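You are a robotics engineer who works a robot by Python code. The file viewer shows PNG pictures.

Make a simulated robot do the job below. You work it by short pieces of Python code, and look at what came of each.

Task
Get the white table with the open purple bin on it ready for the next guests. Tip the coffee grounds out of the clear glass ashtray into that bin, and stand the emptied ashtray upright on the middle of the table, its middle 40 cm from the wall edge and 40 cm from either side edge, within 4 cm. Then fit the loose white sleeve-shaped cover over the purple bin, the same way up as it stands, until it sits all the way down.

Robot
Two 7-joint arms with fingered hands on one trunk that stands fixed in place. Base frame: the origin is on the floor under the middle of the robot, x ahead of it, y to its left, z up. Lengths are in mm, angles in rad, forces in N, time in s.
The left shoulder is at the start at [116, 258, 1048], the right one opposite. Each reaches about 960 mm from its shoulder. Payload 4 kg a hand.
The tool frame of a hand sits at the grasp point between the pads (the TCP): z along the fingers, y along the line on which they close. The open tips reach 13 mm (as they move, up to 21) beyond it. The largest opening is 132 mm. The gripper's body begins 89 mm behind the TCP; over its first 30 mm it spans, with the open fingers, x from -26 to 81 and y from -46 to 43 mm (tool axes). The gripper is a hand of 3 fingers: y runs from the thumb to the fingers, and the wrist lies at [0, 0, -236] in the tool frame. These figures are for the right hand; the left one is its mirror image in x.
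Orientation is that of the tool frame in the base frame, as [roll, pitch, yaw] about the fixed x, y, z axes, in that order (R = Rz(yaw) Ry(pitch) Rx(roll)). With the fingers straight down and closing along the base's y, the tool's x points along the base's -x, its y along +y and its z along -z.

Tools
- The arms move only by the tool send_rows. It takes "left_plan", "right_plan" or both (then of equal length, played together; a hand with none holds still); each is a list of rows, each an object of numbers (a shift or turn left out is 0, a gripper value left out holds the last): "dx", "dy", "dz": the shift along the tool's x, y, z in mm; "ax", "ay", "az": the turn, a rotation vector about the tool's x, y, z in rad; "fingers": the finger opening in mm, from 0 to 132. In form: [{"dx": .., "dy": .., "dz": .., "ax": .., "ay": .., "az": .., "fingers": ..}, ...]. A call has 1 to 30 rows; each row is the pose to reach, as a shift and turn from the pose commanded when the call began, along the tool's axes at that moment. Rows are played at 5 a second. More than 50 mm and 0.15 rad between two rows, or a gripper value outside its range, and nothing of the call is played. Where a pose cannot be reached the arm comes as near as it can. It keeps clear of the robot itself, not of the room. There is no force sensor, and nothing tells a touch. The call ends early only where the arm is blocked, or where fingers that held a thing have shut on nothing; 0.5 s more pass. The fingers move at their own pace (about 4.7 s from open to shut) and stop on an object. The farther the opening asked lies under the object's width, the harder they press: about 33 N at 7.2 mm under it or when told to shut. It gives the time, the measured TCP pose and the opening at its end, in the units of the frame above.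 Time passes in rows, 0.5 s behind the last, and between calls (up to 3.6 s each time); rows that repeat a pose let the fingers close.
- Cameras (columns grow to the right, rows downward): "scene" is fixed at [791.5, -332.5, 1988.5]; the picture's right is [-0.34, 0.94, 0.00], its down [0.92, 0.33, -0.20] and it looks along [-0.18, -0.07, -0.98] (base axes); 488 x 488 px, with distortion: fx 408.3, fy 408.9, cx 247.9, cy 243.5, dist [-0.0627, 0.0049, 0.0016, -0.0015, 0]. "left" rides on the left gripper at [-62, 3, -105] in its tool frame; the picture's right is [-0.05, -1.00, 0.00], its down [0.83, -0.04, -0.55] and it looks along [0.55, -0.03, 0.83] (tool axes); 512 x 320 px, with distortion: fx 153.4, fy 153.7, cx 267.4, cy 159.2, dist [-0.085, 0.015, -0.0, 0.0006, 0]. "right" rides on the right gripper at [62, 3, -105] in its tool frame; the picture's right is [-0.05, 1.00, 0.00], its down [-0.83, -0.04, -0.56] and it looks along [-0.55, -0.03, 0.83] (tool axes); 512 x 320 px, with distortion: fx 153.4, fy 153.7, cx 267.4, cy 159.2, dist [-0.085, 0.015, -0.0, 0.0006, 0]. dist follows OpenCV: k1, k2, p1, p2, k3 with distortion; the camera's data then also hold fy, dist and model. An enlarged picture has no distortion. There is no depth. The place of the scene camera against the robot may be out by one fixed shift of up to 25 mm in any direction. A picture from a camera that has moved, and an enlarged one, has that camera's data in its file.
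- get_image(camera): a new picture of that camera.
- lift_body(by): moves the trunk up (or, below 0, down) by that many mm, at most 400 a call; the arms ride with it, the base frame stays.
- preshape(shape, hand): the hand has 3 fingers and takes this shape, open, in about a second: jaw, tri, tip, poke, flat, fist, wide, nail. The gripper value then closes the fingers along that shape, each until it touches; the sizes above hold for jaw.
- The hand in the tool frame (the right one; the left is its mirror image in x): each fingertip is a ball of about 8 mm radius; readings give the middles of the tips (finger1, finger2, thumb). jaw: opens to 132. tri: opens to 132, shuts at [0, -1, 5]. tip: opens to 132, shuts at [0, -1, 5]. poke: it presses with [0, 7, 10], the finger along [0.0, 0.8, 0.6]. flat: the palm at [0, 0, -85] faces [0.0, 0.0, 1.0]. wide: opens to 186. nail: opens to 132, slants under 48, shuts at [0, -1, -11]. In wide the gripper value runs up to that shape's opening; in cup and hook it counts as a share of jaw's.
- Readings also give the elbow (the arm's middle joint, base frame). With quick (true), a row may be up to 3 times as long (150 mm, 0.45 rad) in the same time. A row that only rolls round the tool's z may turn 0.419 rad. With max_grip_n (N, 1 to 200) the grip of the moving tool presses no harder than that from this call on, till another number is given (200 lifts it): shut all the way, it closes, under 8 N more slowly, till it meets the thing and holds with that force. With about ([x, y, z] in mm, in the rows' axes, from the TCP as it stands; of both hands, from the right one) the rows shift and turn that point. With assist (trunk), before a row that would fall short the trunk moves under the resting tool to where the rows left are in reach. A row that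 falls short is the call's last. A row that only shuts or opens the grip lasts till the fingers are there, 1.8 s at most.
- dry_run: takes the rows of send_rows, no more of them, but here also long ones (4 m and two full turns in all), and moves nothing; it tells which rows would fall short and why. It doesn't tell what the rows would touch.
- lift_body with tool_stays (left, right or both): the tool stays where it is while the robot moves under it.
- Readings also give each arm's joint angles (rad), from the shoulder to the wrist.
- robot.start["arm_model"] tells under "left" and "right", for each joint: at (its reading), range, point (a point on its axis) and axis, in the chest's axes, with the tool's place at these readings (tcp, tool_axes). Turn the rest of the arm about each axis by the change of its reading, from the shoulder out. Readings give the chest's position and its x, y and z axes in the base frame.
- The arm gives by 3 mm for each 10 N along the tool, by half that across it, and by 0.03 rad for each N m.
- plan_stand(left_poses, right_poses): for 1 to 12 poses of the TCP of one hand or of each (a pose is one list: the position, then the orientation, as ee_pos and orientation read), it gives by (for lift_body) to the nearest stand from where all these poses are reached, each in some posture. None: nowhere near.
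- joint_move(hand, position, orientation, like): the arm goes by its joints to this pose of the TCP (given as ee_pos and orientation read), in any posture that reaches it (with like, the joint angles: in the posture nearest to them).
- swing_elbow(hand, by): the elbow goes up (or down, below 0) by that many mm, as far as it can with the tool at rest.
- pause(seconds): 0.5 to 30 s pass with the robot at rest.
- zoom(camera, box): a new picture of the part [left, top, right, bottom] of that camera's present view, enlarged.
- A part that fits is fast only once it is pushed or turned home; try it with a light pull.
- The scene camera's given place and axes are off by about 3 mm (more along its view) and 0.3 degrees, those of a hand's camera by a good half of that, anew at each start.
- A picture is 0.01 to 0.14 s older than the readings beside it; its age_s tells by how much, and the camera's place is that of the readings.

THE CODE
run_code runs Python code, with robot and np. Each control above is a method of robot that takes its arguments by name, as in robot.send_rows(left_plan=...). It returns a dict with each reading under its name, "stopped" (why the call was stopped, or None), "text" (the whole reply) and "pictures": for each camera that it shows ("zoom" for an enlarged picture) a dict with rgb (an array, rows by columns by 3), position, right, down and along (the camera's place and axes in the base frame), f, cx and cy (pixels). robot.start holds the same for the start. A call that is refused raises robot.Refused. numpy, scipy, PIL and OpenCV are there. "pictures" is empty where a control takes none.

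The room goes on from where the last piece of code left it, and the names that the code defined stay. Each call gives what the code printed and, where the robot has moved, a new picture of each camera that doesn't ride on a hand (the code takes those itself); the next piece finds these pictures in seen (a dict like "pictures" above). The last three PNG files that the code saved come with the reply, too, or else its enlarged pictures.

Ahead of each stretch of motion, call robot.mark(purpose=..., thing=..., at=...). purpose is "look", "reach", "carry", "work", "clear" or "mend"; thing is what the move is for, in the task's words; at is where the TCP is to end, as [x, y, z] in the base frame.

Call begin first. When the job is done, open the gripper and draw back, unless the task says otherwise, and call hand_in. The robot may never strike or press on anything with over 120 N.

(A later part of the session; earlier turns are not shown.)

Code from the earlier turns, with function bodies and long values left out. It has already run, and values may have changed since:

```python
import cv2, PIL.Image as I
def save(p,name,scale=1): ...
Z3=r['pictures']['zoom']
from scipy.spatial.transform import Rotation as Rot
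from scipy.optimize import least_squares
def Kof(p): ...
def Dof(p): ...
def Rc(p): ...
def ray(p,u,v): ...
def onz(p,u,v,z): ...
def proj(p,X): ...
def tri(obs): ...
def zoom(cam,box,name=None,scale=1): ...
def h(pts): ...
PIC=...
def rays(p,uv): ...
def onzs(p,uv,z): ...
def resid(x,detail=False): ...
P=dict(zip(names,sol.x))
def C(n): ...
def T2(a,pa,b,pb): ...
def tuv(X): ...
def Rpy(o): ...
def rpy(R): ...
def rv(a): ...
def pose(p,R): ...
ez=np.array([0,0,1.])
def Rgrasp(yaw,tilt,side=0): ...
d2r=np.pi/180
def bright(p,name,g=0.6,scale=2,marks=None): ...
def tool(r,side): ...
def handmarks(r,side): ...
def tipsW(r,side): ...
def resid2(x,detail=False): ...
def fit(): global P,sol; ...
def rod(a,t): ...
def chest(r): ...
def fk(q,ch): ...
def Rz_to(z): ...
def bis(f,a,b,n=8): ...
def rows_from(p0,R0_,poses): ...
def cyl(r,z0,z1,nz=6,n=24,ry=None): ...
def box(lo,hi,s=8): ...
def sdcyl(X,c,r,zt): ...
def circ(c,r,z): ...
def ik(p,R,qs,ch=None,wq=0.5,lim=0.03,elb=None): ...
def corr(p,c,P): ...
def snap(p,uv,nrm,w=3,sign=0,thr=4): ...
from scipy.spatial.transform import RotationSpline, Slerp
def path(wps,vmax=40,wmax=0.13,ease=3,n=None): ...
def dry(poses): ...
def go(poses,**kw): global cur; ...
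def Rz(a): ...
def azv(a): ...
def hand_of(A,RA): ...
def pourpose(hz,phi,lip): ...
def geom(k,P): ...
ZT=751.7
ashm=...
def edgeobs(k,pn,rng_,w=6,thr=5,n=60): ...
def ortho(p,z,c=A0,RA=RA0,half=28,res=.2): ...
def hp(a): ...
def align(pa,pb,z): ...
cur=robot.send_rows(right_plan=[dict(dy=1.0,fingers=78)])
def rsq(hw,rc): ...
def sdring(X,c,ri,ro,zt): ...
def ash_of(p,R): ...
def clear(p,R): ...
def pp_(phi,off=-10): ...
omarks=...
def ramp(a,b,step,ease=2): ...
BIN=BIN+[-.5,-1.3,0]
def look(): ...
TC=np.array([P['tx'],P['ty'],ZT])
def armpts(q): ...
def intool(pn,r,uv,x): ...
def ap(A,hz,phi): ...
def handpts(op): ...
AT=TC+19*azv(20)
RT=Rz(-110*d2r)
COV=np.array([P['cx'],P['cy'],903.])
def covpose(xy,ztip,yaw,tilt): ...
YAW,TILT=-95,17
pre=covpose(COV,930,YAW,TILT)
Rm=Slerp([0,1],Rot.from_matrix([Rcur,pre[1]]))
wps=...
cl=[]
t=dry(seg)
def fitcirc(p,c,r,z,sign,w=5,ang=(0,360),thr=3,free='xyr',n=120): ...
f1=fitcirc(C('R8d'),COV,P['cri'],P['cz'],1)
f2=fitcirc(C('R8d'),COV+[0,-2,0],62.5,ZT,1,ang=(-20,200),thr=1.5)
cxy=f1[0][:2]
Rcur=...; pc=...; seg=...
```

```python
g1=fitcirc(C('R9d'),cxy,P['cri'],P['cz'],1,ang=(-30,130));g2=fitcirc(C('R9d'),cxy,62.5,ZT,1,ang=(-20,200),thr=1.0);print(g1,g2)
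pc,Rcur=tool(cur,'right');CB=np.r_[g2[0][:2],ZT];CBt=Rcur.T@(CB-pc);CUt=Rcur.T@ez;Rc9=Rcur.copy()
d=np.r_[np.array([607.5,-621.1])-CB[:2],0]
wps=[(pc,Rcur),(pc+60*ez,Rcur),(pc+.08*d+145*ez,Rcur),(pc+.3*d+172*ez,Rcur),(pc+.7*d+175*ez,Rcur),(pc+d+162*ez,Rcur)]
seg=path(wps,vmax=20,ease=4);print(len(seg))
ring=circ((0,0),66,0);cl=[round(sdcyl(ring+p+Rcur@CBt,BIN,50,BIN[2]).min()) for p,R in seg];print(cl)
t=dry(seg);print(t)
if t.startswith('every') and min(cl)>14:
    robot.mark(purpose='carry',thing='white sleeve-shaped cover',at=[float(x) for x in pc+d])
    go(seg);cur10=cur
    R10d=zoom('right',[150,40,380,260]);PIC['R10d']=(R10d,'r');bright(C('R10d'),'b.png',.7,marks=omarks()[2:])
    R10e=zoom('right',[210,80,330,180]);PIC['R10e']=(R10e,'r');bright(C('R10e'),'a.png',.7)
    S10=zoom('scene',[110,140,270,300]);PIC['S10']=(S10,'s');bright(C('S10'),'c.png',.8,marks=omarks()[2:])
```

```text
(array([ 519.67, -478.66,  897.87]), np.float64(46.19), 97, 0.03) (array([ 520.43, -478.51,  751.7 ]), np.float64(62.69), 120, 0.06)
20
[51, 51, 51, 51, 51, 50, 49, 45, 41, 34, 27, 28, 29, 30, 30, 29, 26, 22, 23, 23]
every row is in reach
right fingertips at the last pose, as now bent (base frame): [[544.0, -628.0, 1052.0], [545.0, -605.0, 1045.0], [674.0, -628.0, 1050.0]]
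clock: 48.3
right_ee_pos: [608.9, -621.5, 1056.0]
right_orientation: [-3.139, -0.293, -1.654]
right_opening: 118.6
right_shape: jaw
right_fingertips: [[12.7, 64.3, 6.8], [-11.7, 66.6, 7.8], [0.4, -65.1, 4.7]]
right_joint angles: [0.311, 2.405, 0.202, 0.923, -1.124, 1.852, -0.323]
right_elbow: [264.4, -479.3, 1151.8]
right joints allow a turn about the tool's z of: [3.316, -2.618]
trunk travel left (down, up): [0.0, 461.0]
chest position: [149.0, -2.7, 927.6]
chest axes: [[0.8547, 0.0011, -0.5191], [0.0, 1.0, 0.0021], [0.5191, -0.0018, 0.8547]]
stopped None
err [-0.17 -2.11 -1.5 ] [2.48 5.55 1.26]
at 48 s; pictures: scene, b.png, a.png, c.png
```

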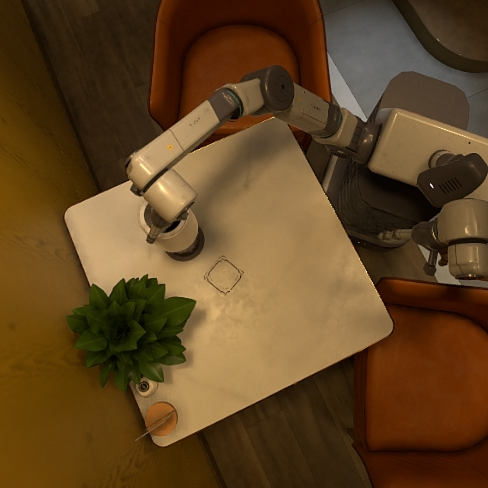

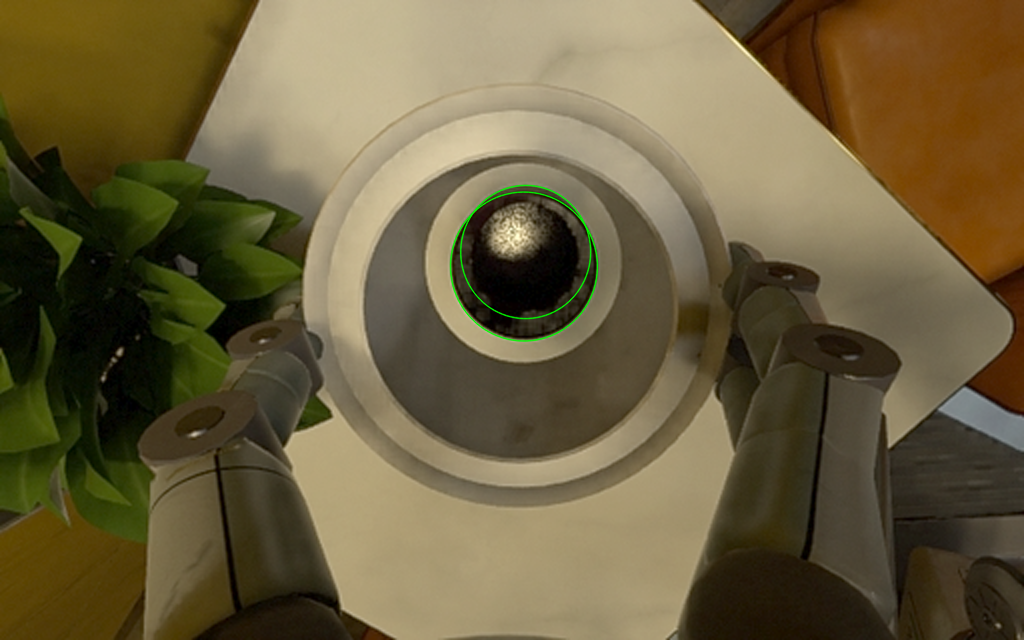

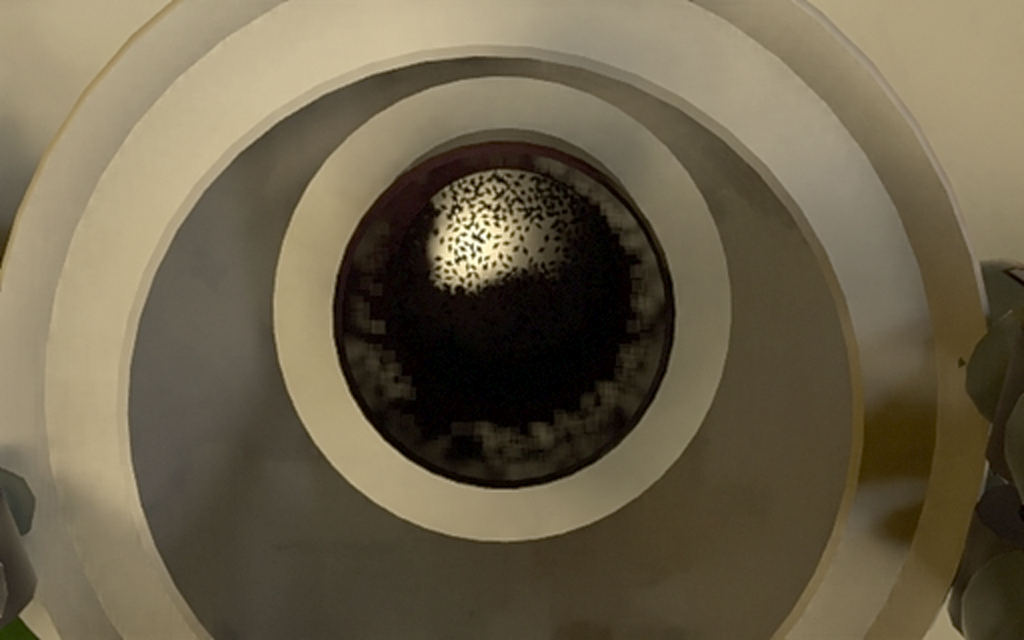

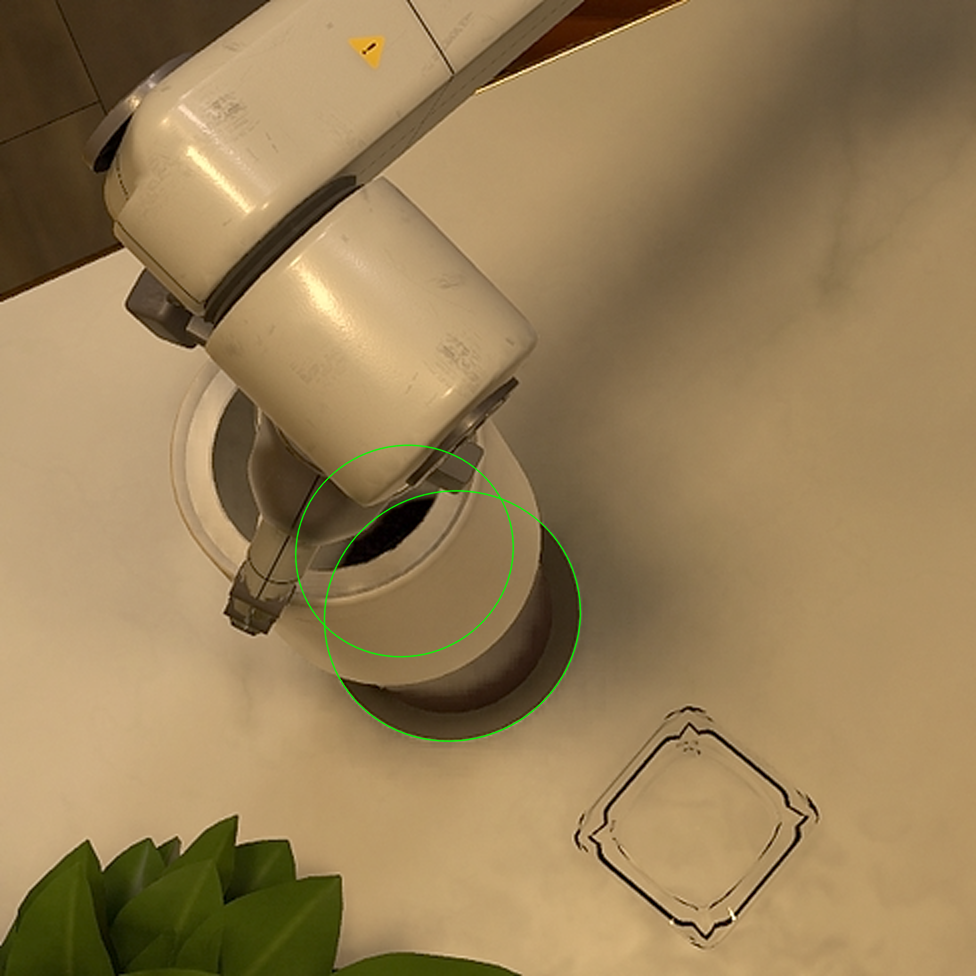

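```python
pc,Rcur=tool(cur,'right');cb=pc+Rcur@CBt
k1=fitcirc(C('R10e'),cb,62.7,cb[2],-1);k2=fitcirc(C('R10e'),BIN,P['br'],BIN[2],1,ang=(-40,220));print(cb,k1,k2,Rcur@CUt)
dxy=k2[0][:2]-k1[0][:2];print(dxy)
if np.linalg.norm(dxy)<4:
    pt=pc+np.r_[dxy,0];pt[2]=895.5+11
    seg=path([(pc,Rcur),(pt,Rcur)],vmax=16,ease=3);print(len(seg))
    go(seg);cur11=cur
    R11d=zoom('right',[185,70,355,230]);PIC['R11d']=(R11d,'r');bright(C('R11d'),'b.png',.5,marks=omarks()[2:3])
    S11=zoom('scene',[140,190,220,270]);PIC['S11']=(S11,'s');bright(C('S11'),'c.png',.8)
    L11=zoom('left',[440,0,512,110]);bright(L11,'a.png',.8)
```

```text
[ 606.53 -622.85  912.21] (array([ 607.16, -621.87,  912.21]), np.float64(62.54), 120, 0.04) (array([ 606.89, -620.41,  896.22]), np.float64(49.75), 120, 0.05) [ 0.01 -0.    1.  ]
[-0.26  1.45]
13
clock: 51.3
right_ee_pos: [610.4, -619.0, 906.1]
right_orientation: [-3.138, -0.295, -1.657]
right_opening: 118.6
right_shape: jaw
right_fingertips: [[12.7, 64.3, 6.8], [-11.7, 66.6, 7.8], [0.4, -65.1, 4.7]]
right_joint angles: [0.408, 2.197, 0.099, 1.319, -1.25, 1.634, -0.084]
right_elbow: [235.7, -529.8, 1105.4]
right joints allow a turn about the tool's z of: [3.142, -2.793]
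trunk travel left (down, up): [0.0, 461.0]
chest position: [149.2, -2.0, 926.0]
chest axes: [[0.8543, 0.0012, -0.5197], [0.0, 1.0, 0.0022], [0.5197, -0.0019, 0.8543]]
stopped None
err [ 1.76  1.05 -0.4 ] [-2.07 -0.78 -2.71]
at 51 s; pictures: scene, b.png, c.png, a.png
```

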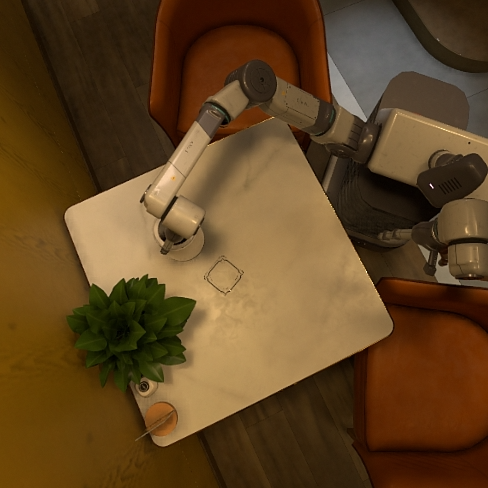

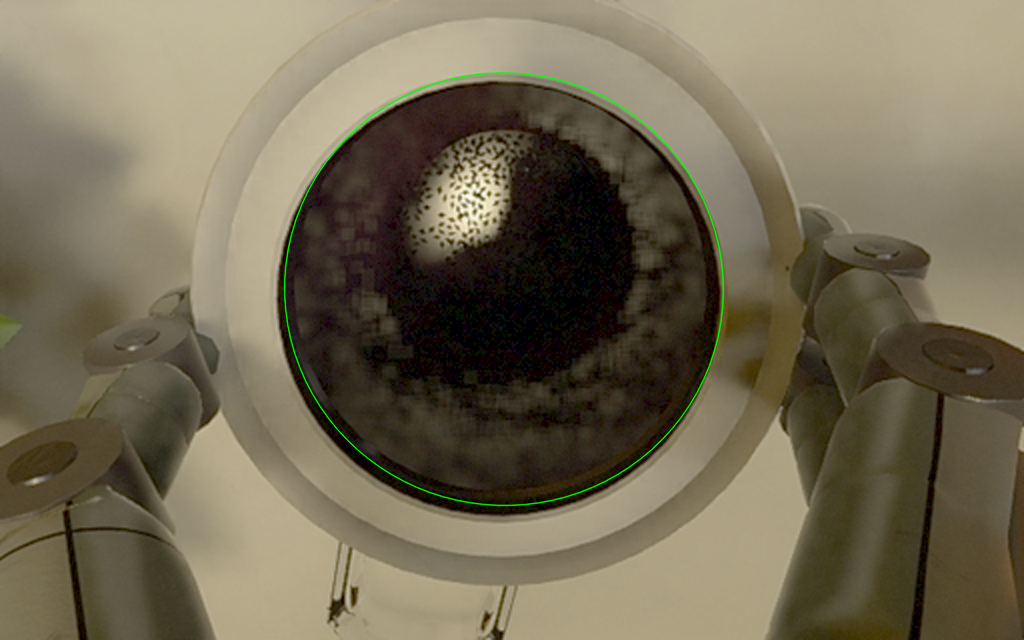

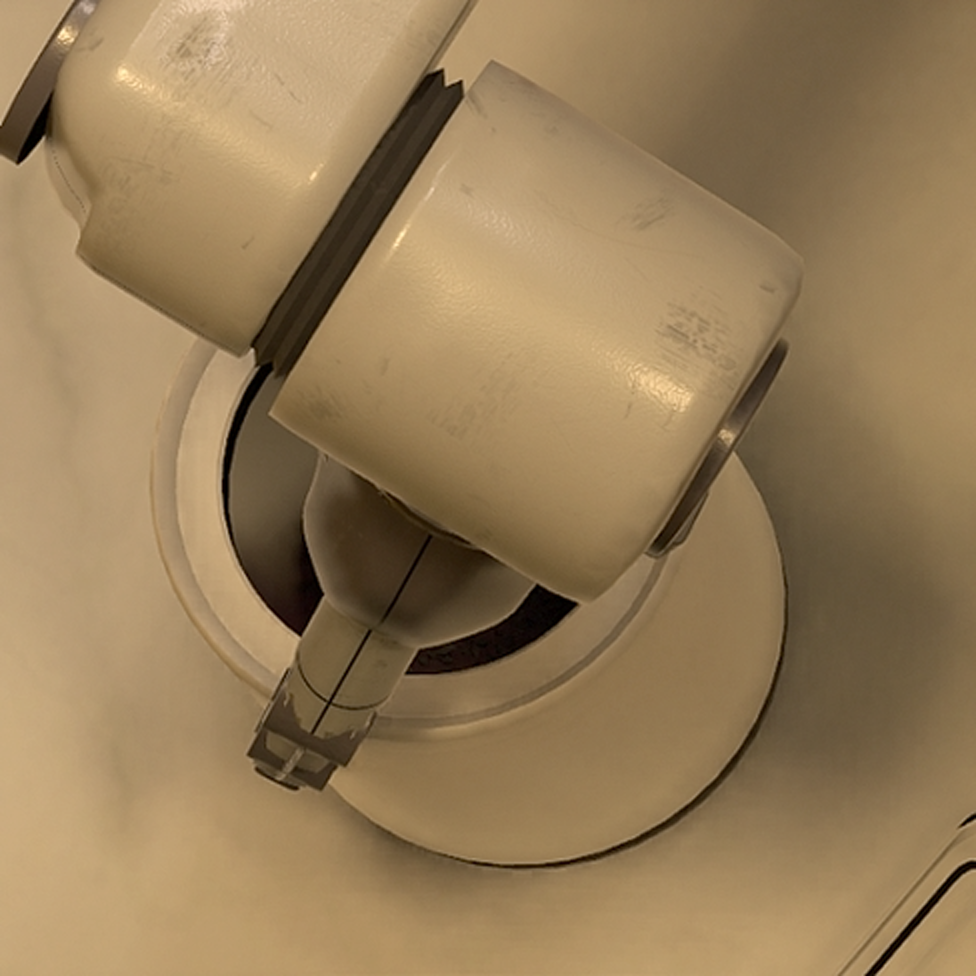

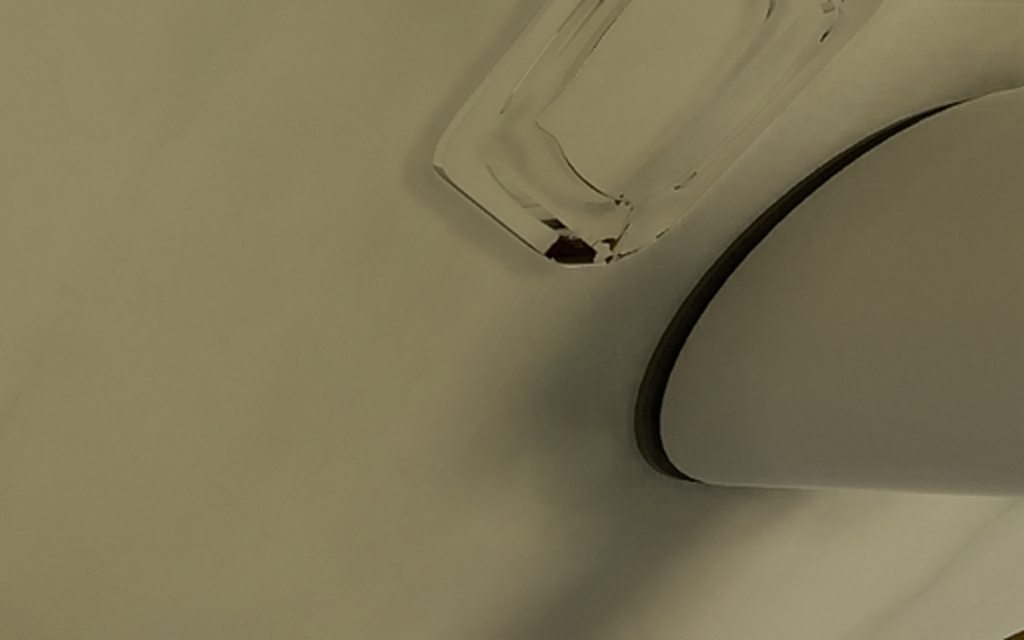

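```python
pc,Rcur=tool(cur,'right');dzc=pc[2]-895.5
ref=fitcirc(C('SB2'),BIN,P['bpr'],ZT+1,1,ang=(-30,120),free='xy');print('plate before',ref)
a1=fitcirc(C('S11'),ref[0],P['bpr'],ZT+1,1,w=2,ang=(-10,100),free='xy');print('plate now',a1)
a2=fitcirc(C('S11'),ref[0],P['cro'],ZT+dzc+1,-1,w=4,ang=(-10,110),free='xy');print('cover foot',a2)
a0=fitcirc(C('SC'),COV,P['cri'],P['cz'],1,free='xyr');print('cover lip at start',a0)
a3=fitcirc(C('S11'),ref[0],a0[1],P['cz']+dzc,1,w=5,ang=(-95,65),free='xy',thr=8);print('cover lip',a3)
print('hand cam lip',fitcirc(C('R11d'),BIN+[1,1,0],46.17,P['cz']+dzc,1,w=6))
```

```text
plate before (array([ 607.45, -620.05,  752.7 ]), np.float64(65.87), 120, 0.11)
plate now (array([ 607.48, -620.36,  752.7 ]), np.float64(65.87), 109, 0.08)
cover foot (array([ 607.65, -620.25,  763.3 ]), np.float64(65.97), 120, 0.04)
cover lip at start (array([ 522.39, -477.49,  897.87]), np.float64(46.06), 120, 0.04)
cover lip (array([ 607.79, -620.14,  908.47]), np.float64(46.06), 97, 0.03)
hand cam lip (array([ 608.23, -620.83,  908.47]), np.float64(45.81), 120, 0.04)
at 51 s; pictures: none, as the robot has not moved
```

```python
pt=pc+[-.2,0,-13]
seg=path([(pc,Rcur),(pt,Rcur)],vmax=5,ease=1);print(len(seg))
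robot.mark(purpose='work',thing='white sleeve-shaped cover',at=[float(x) for x in pt])
go(seg);cur12=cur
R12d=zoom('right',[185,70,355,230]);PIC['R12d']=(R12d,'r');bright(C('R12d'),'b.png',.5)
S12=zoom('scene',[140,190,220,270]);PIC['S12']=(S12,'s');bright(C('S12'),'c.png',.8)
L12=zoom('left',[440,0,512,110]);bright(L12,'a.png',.8)
for dz in (0,1,2,3,4): print(dz,fitcirc(C('S12'),ref[0],a0[1],P['cz']+dz,1,w=5,ang=(-95,65),free='xy',thr=8))
```

```text
4
clock: 52.4
right_ee_pos: [609.6, -616.6, 898.1]
right_orientation: [-3.137, -0.296, -1.654]
right_opening: 118.5
right_shape: jaw
right_fingertips: [[12.7, 64.3, 6.8], [-11.7, 66.6, 7.8], [-0.2, -66.0, 4.6]]
right_joint angles: [0.407, 2.189, 0.094, 1.335, -1.257, 1.62, -0.073]
right_elbow: [231.4, -531.6, 1100.2]
right joints allow a turn about the tool's z of: [3.142, -2.967]
trunk travel left (down, up): [0.0, 461.0]
chest position: [146.7, -2.4, 926.3]
chest axes: [[0.8551, 0.0006, -0.5185], [0.0001, 1.0, 0.0013], [0.5185, -0.0012, 0.8551]]
stopped None
err [-0.6  2.4  5. ] [-1.08 -0.87  3.29]
0 (array([ 607.14, -619.76,  897.87]), np.float64(46.06), 96, 0.06)
1 (array([ 607.25, -619.49,  898.87]), np.float64(46.06), 96, 0.05)
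2 (array([ 607.36, -619.23,  899.87]), np.float64(46.06), 96, 0.05)
3 (array([ 607.46, -618.96,  900.87]), np.float64(46.06), 96, 0.05)
4 (array([ 607.58, -618.7 ,  901.87]), np.float64(46.06), 96, 0.04)
at 52 s; pictures: scene, b.png, c.png, a.png
```

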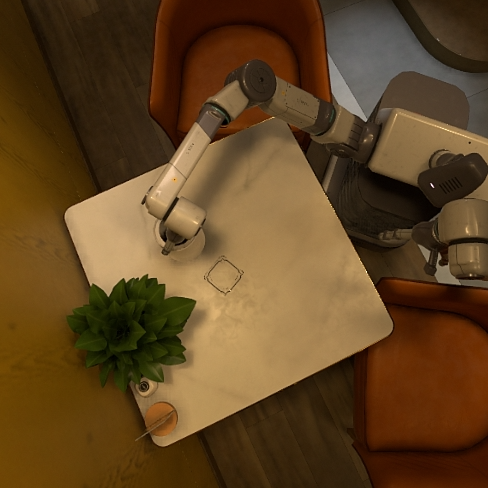

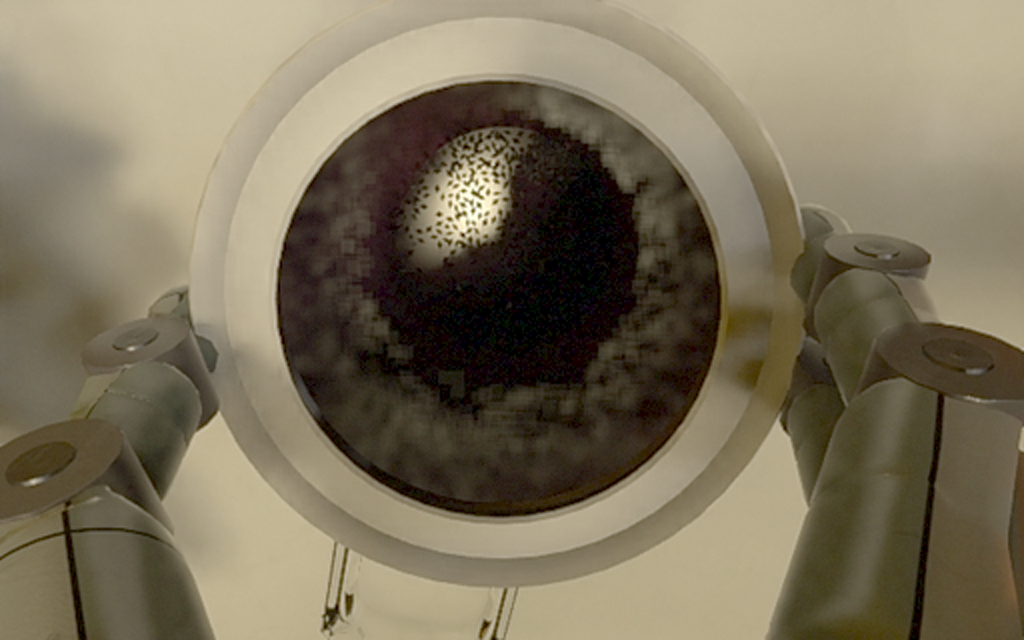

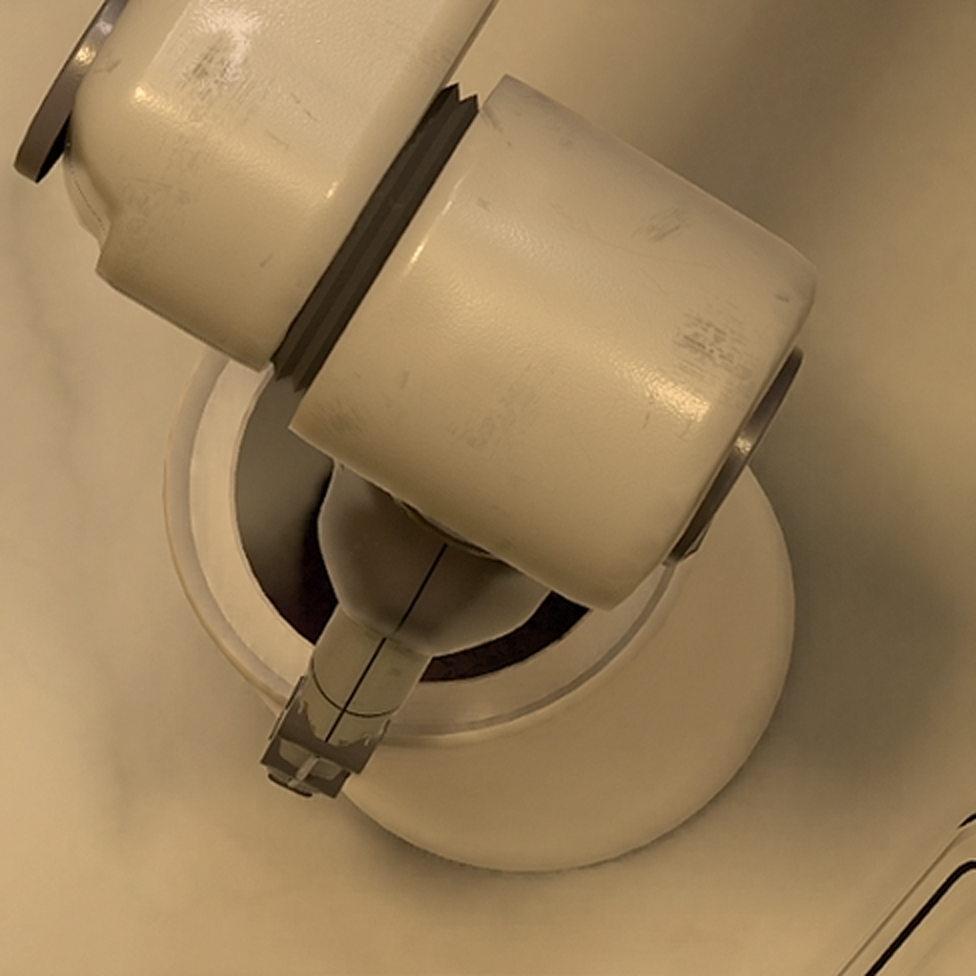

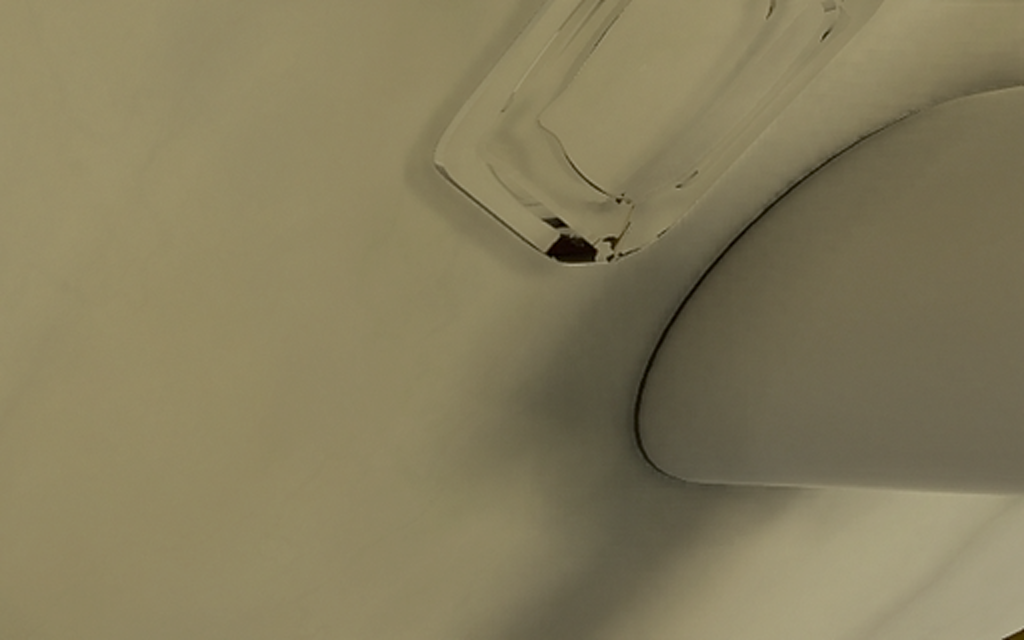

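```python
pc,Rcur=tool(cur,'right');p1=pc+4*ez
end=np.array([470,-590,1040.])
seg=[(p1,Rcur),(p1,Rcur,132.)]+path([(p1,Rcur),(p1+45*ez,Rcur),(p1+[-25,5,100],Rcur),(end,Rcur)],vmax=22,ease=3);print(len(seg))
t=dry(seg);print(t)
if t.startswith('every'):
    robot.mark(purpose='clear',thing='white sleeve-shaped cover',at=[float(x) for x in end])
    go(seg)
    S13=zoom('scene',[140,190,260,310]);PIC['S13']=(S13,'s');bright(C('S13'),'a.png',.8,marks=[([TC+31*ez],(255,255,0),None),(circ(TC,40,ZT+31),(255,255,0),True)]+ashm(AT,RT,45.7,31.3)[1:])
    Z3c=zoom('scene',[40,80,420,460]);d=np.abs(Z3c['rgb'].astype(int)-Z3['rgb']).clip(0,63).astype(np.uint8)*4
    I.fromarray(np.hstack([Z3c['rgb'],d])).resize((1756,878),I.LANCZOS).save('b.png')
    R13=zoom('right',[90,60,340,230]);bright(R13,'c.png',.8)
    print(fitcirc(C('S13'),ref[0],a0[1],P['cz']+2,1,w=4,free='xyr',thr=8))
```

```text
16
every row is in reach
right fingertips at the last pose, as now bent (base frame): [[404.0, -601.0, 1032.0], [405.0, -578.0, 1025.0], [535.0, -599.0, 1031.0]]
clock: 56.8
right_ee_pos: [470.7, -592.9, 1034.9]
right_orientation: [-3.137, -0.294, -1.656]
right_opening: 131.9
right_shape: jaw
right_fingertips: [[11.7, 74.2, 4.7], [-12.8, 74.6, 4.6], [-0.2, -75.7, 4.5]]
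right_joint angles: [0.929, 2.33, -0.119, 1.487, -1.171, 1.885, -0.171]
right_elbow: [118.6, -508.0, 1133.9]
right joints allow a turn about the tool's z of: [3.142, -2.793]
trunk travel left (down, up): [0.0, 461.0]
chest position: [146.9, -2.9, 926.5]
chest axes: [[0.8552, 0.0011, -0.5183], [-0.0001, 1.0, 0.002], [0.5183, -0.0017, 0.8552]]
stopped None
err [ 0.7 -2.9 -5.1] [ 1.99 -0.17 -2.  ]
(array([ 607.21, -619.49,  899.87]), np.float64(46.05), 120, 0.04)
at 57 s; pictures: scene, a.png, b.png, c.png
```

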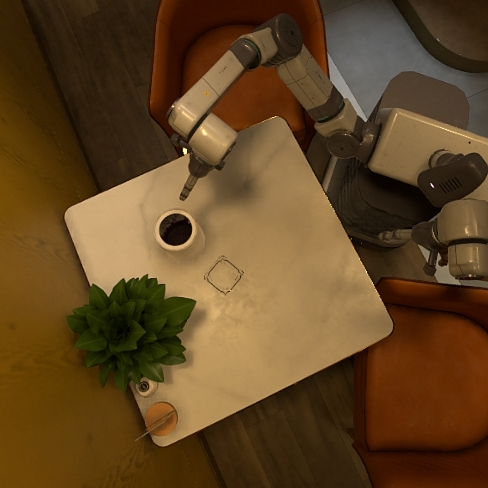

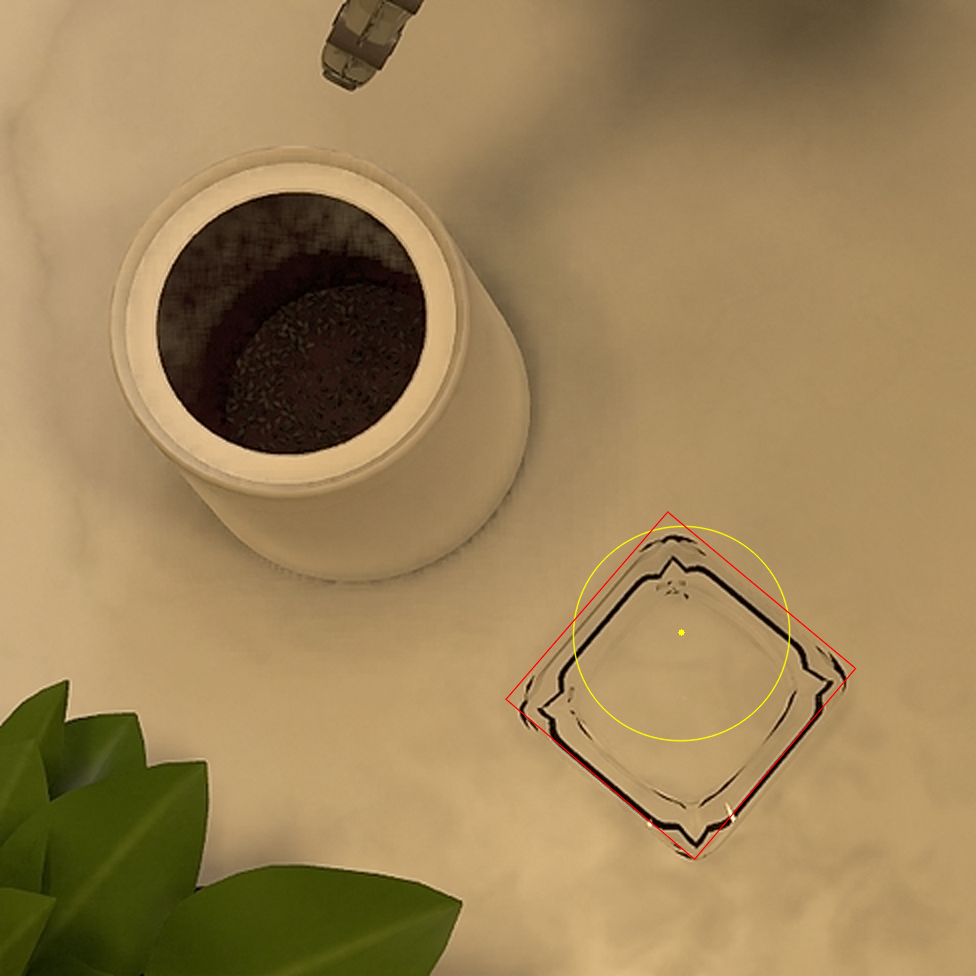

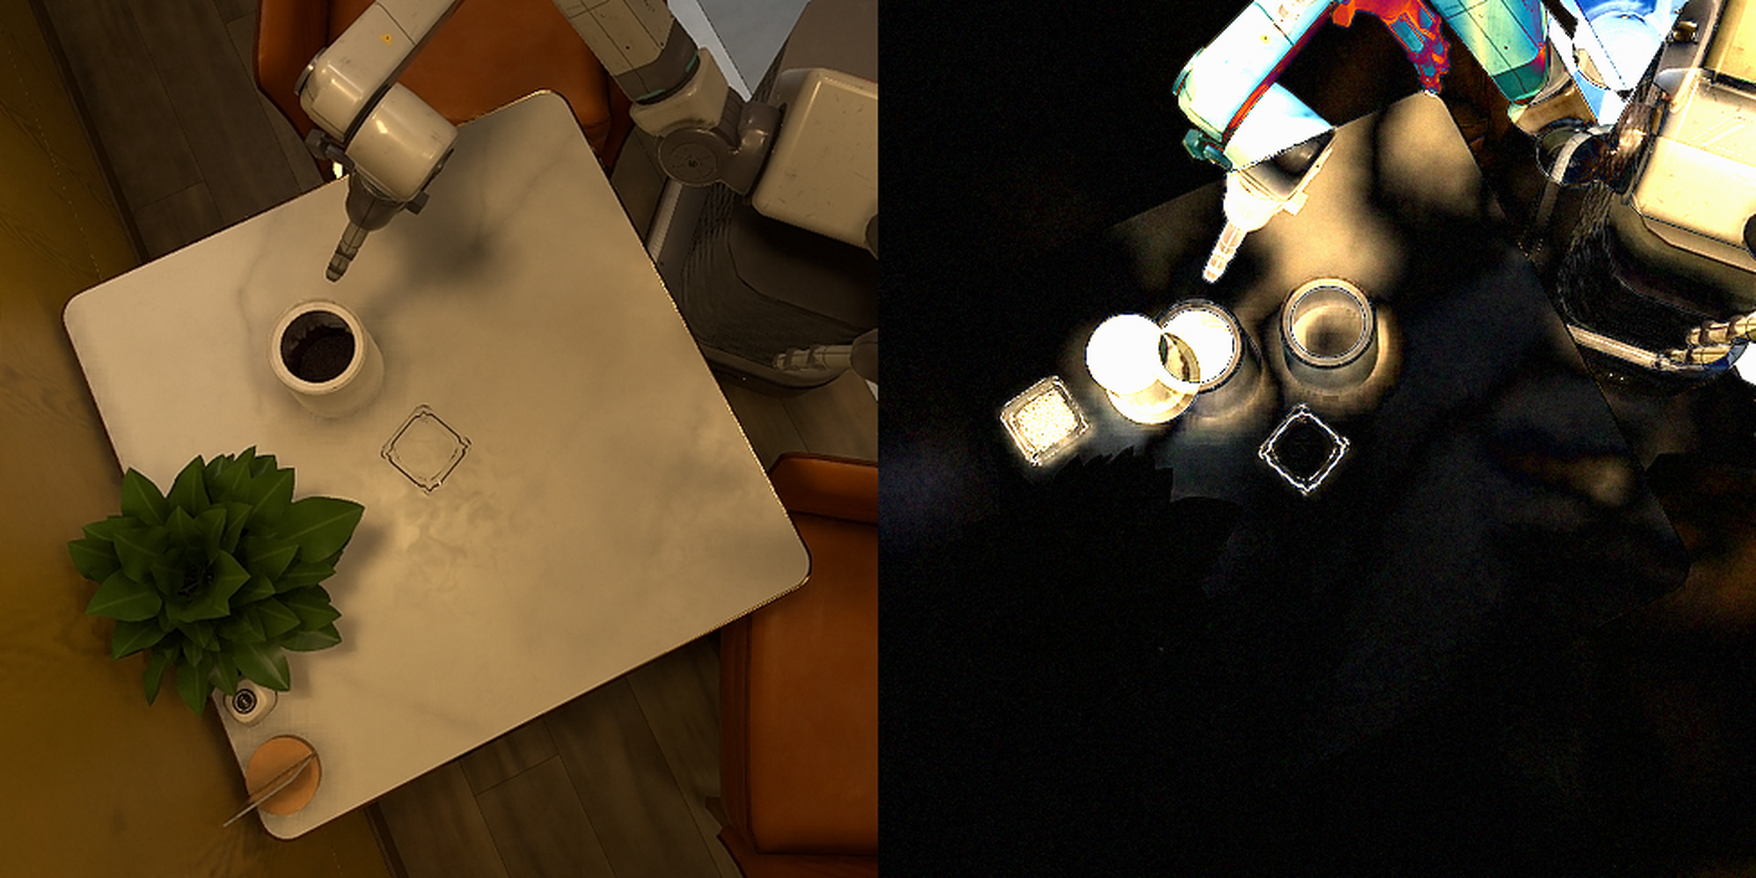

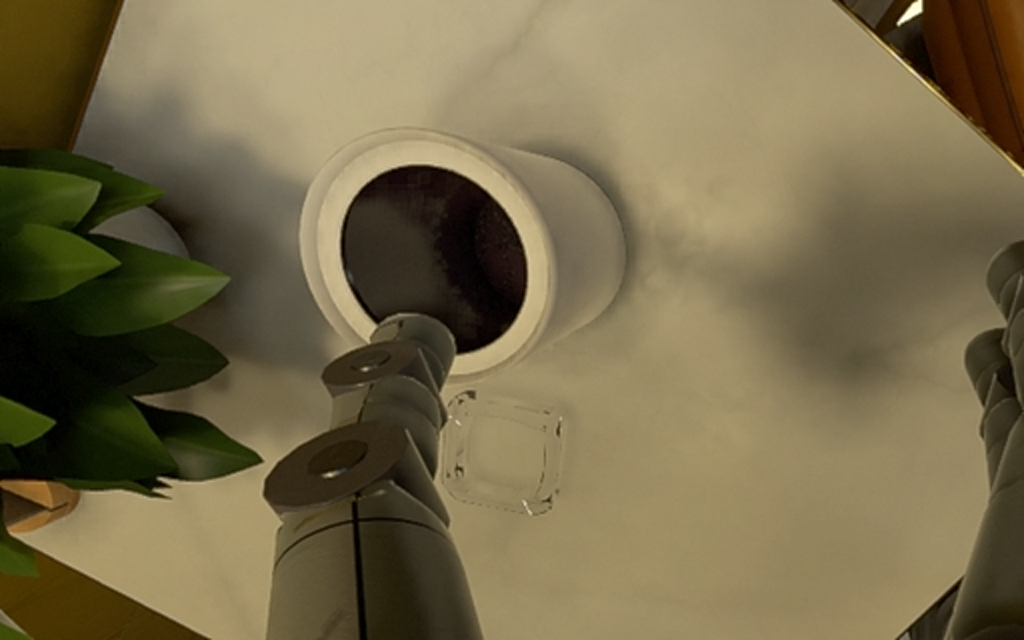

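```python
X=onzs(C('S13'),h([(672,535),(847,680),(696,859),(519,712)]),ZT+28).mean(0);uu,vv=tuv(X)
print(X,'off centre',np.hypot(uu,vv),'wall edge',P['td']/2+5-uu,'side edges',P['tw']/2+5-vv,P['tw']/2+5+vv)
print('bin shift',np.hypot(P['nx']-P['bx'],P['ny']-P['by']))
bright(zoom('scene',[198,249,252,303]),'a.png',.8)
```

```text
[ 669.9  -460.37  779.7 ] off centre 22.02162654969559 wall edge 389.36333417797084 side edges 377.63497681577275 417.84612615187626
bin shift 83.92560528547926
at 57 s; pictures: a.png
```

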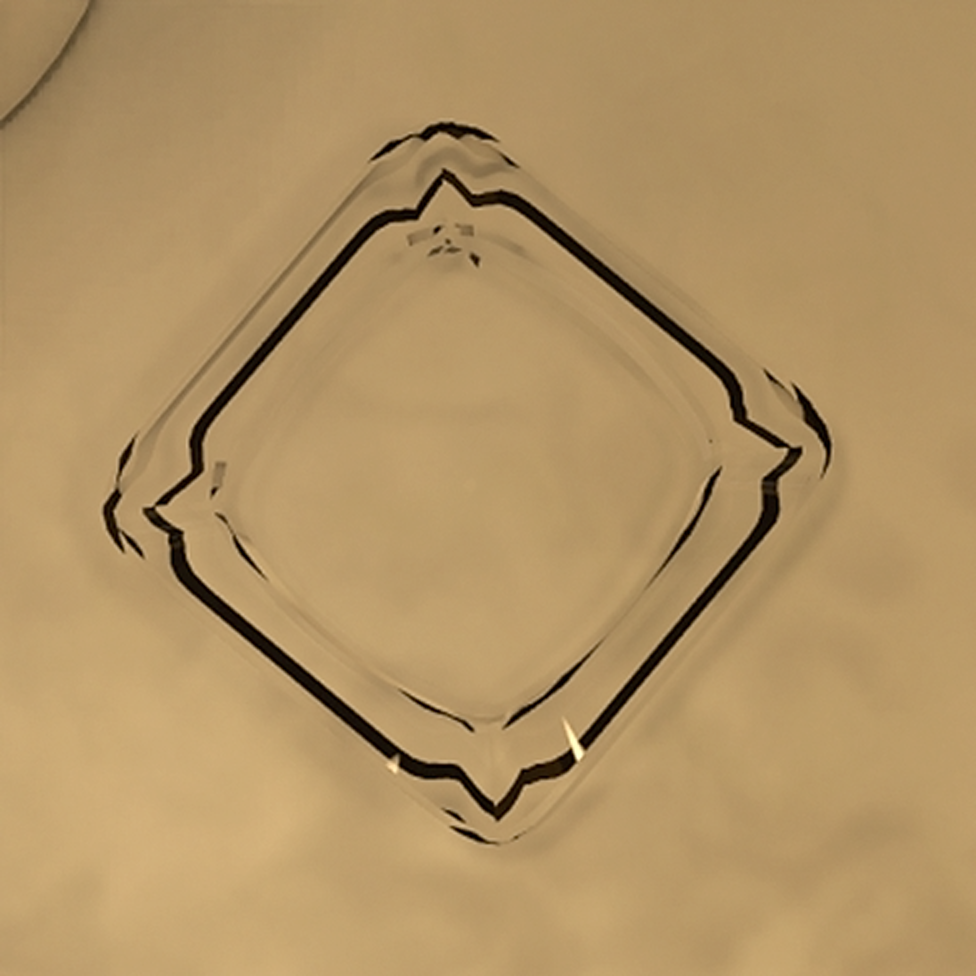

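Request:
hand_in()

```text
Handed in.
```

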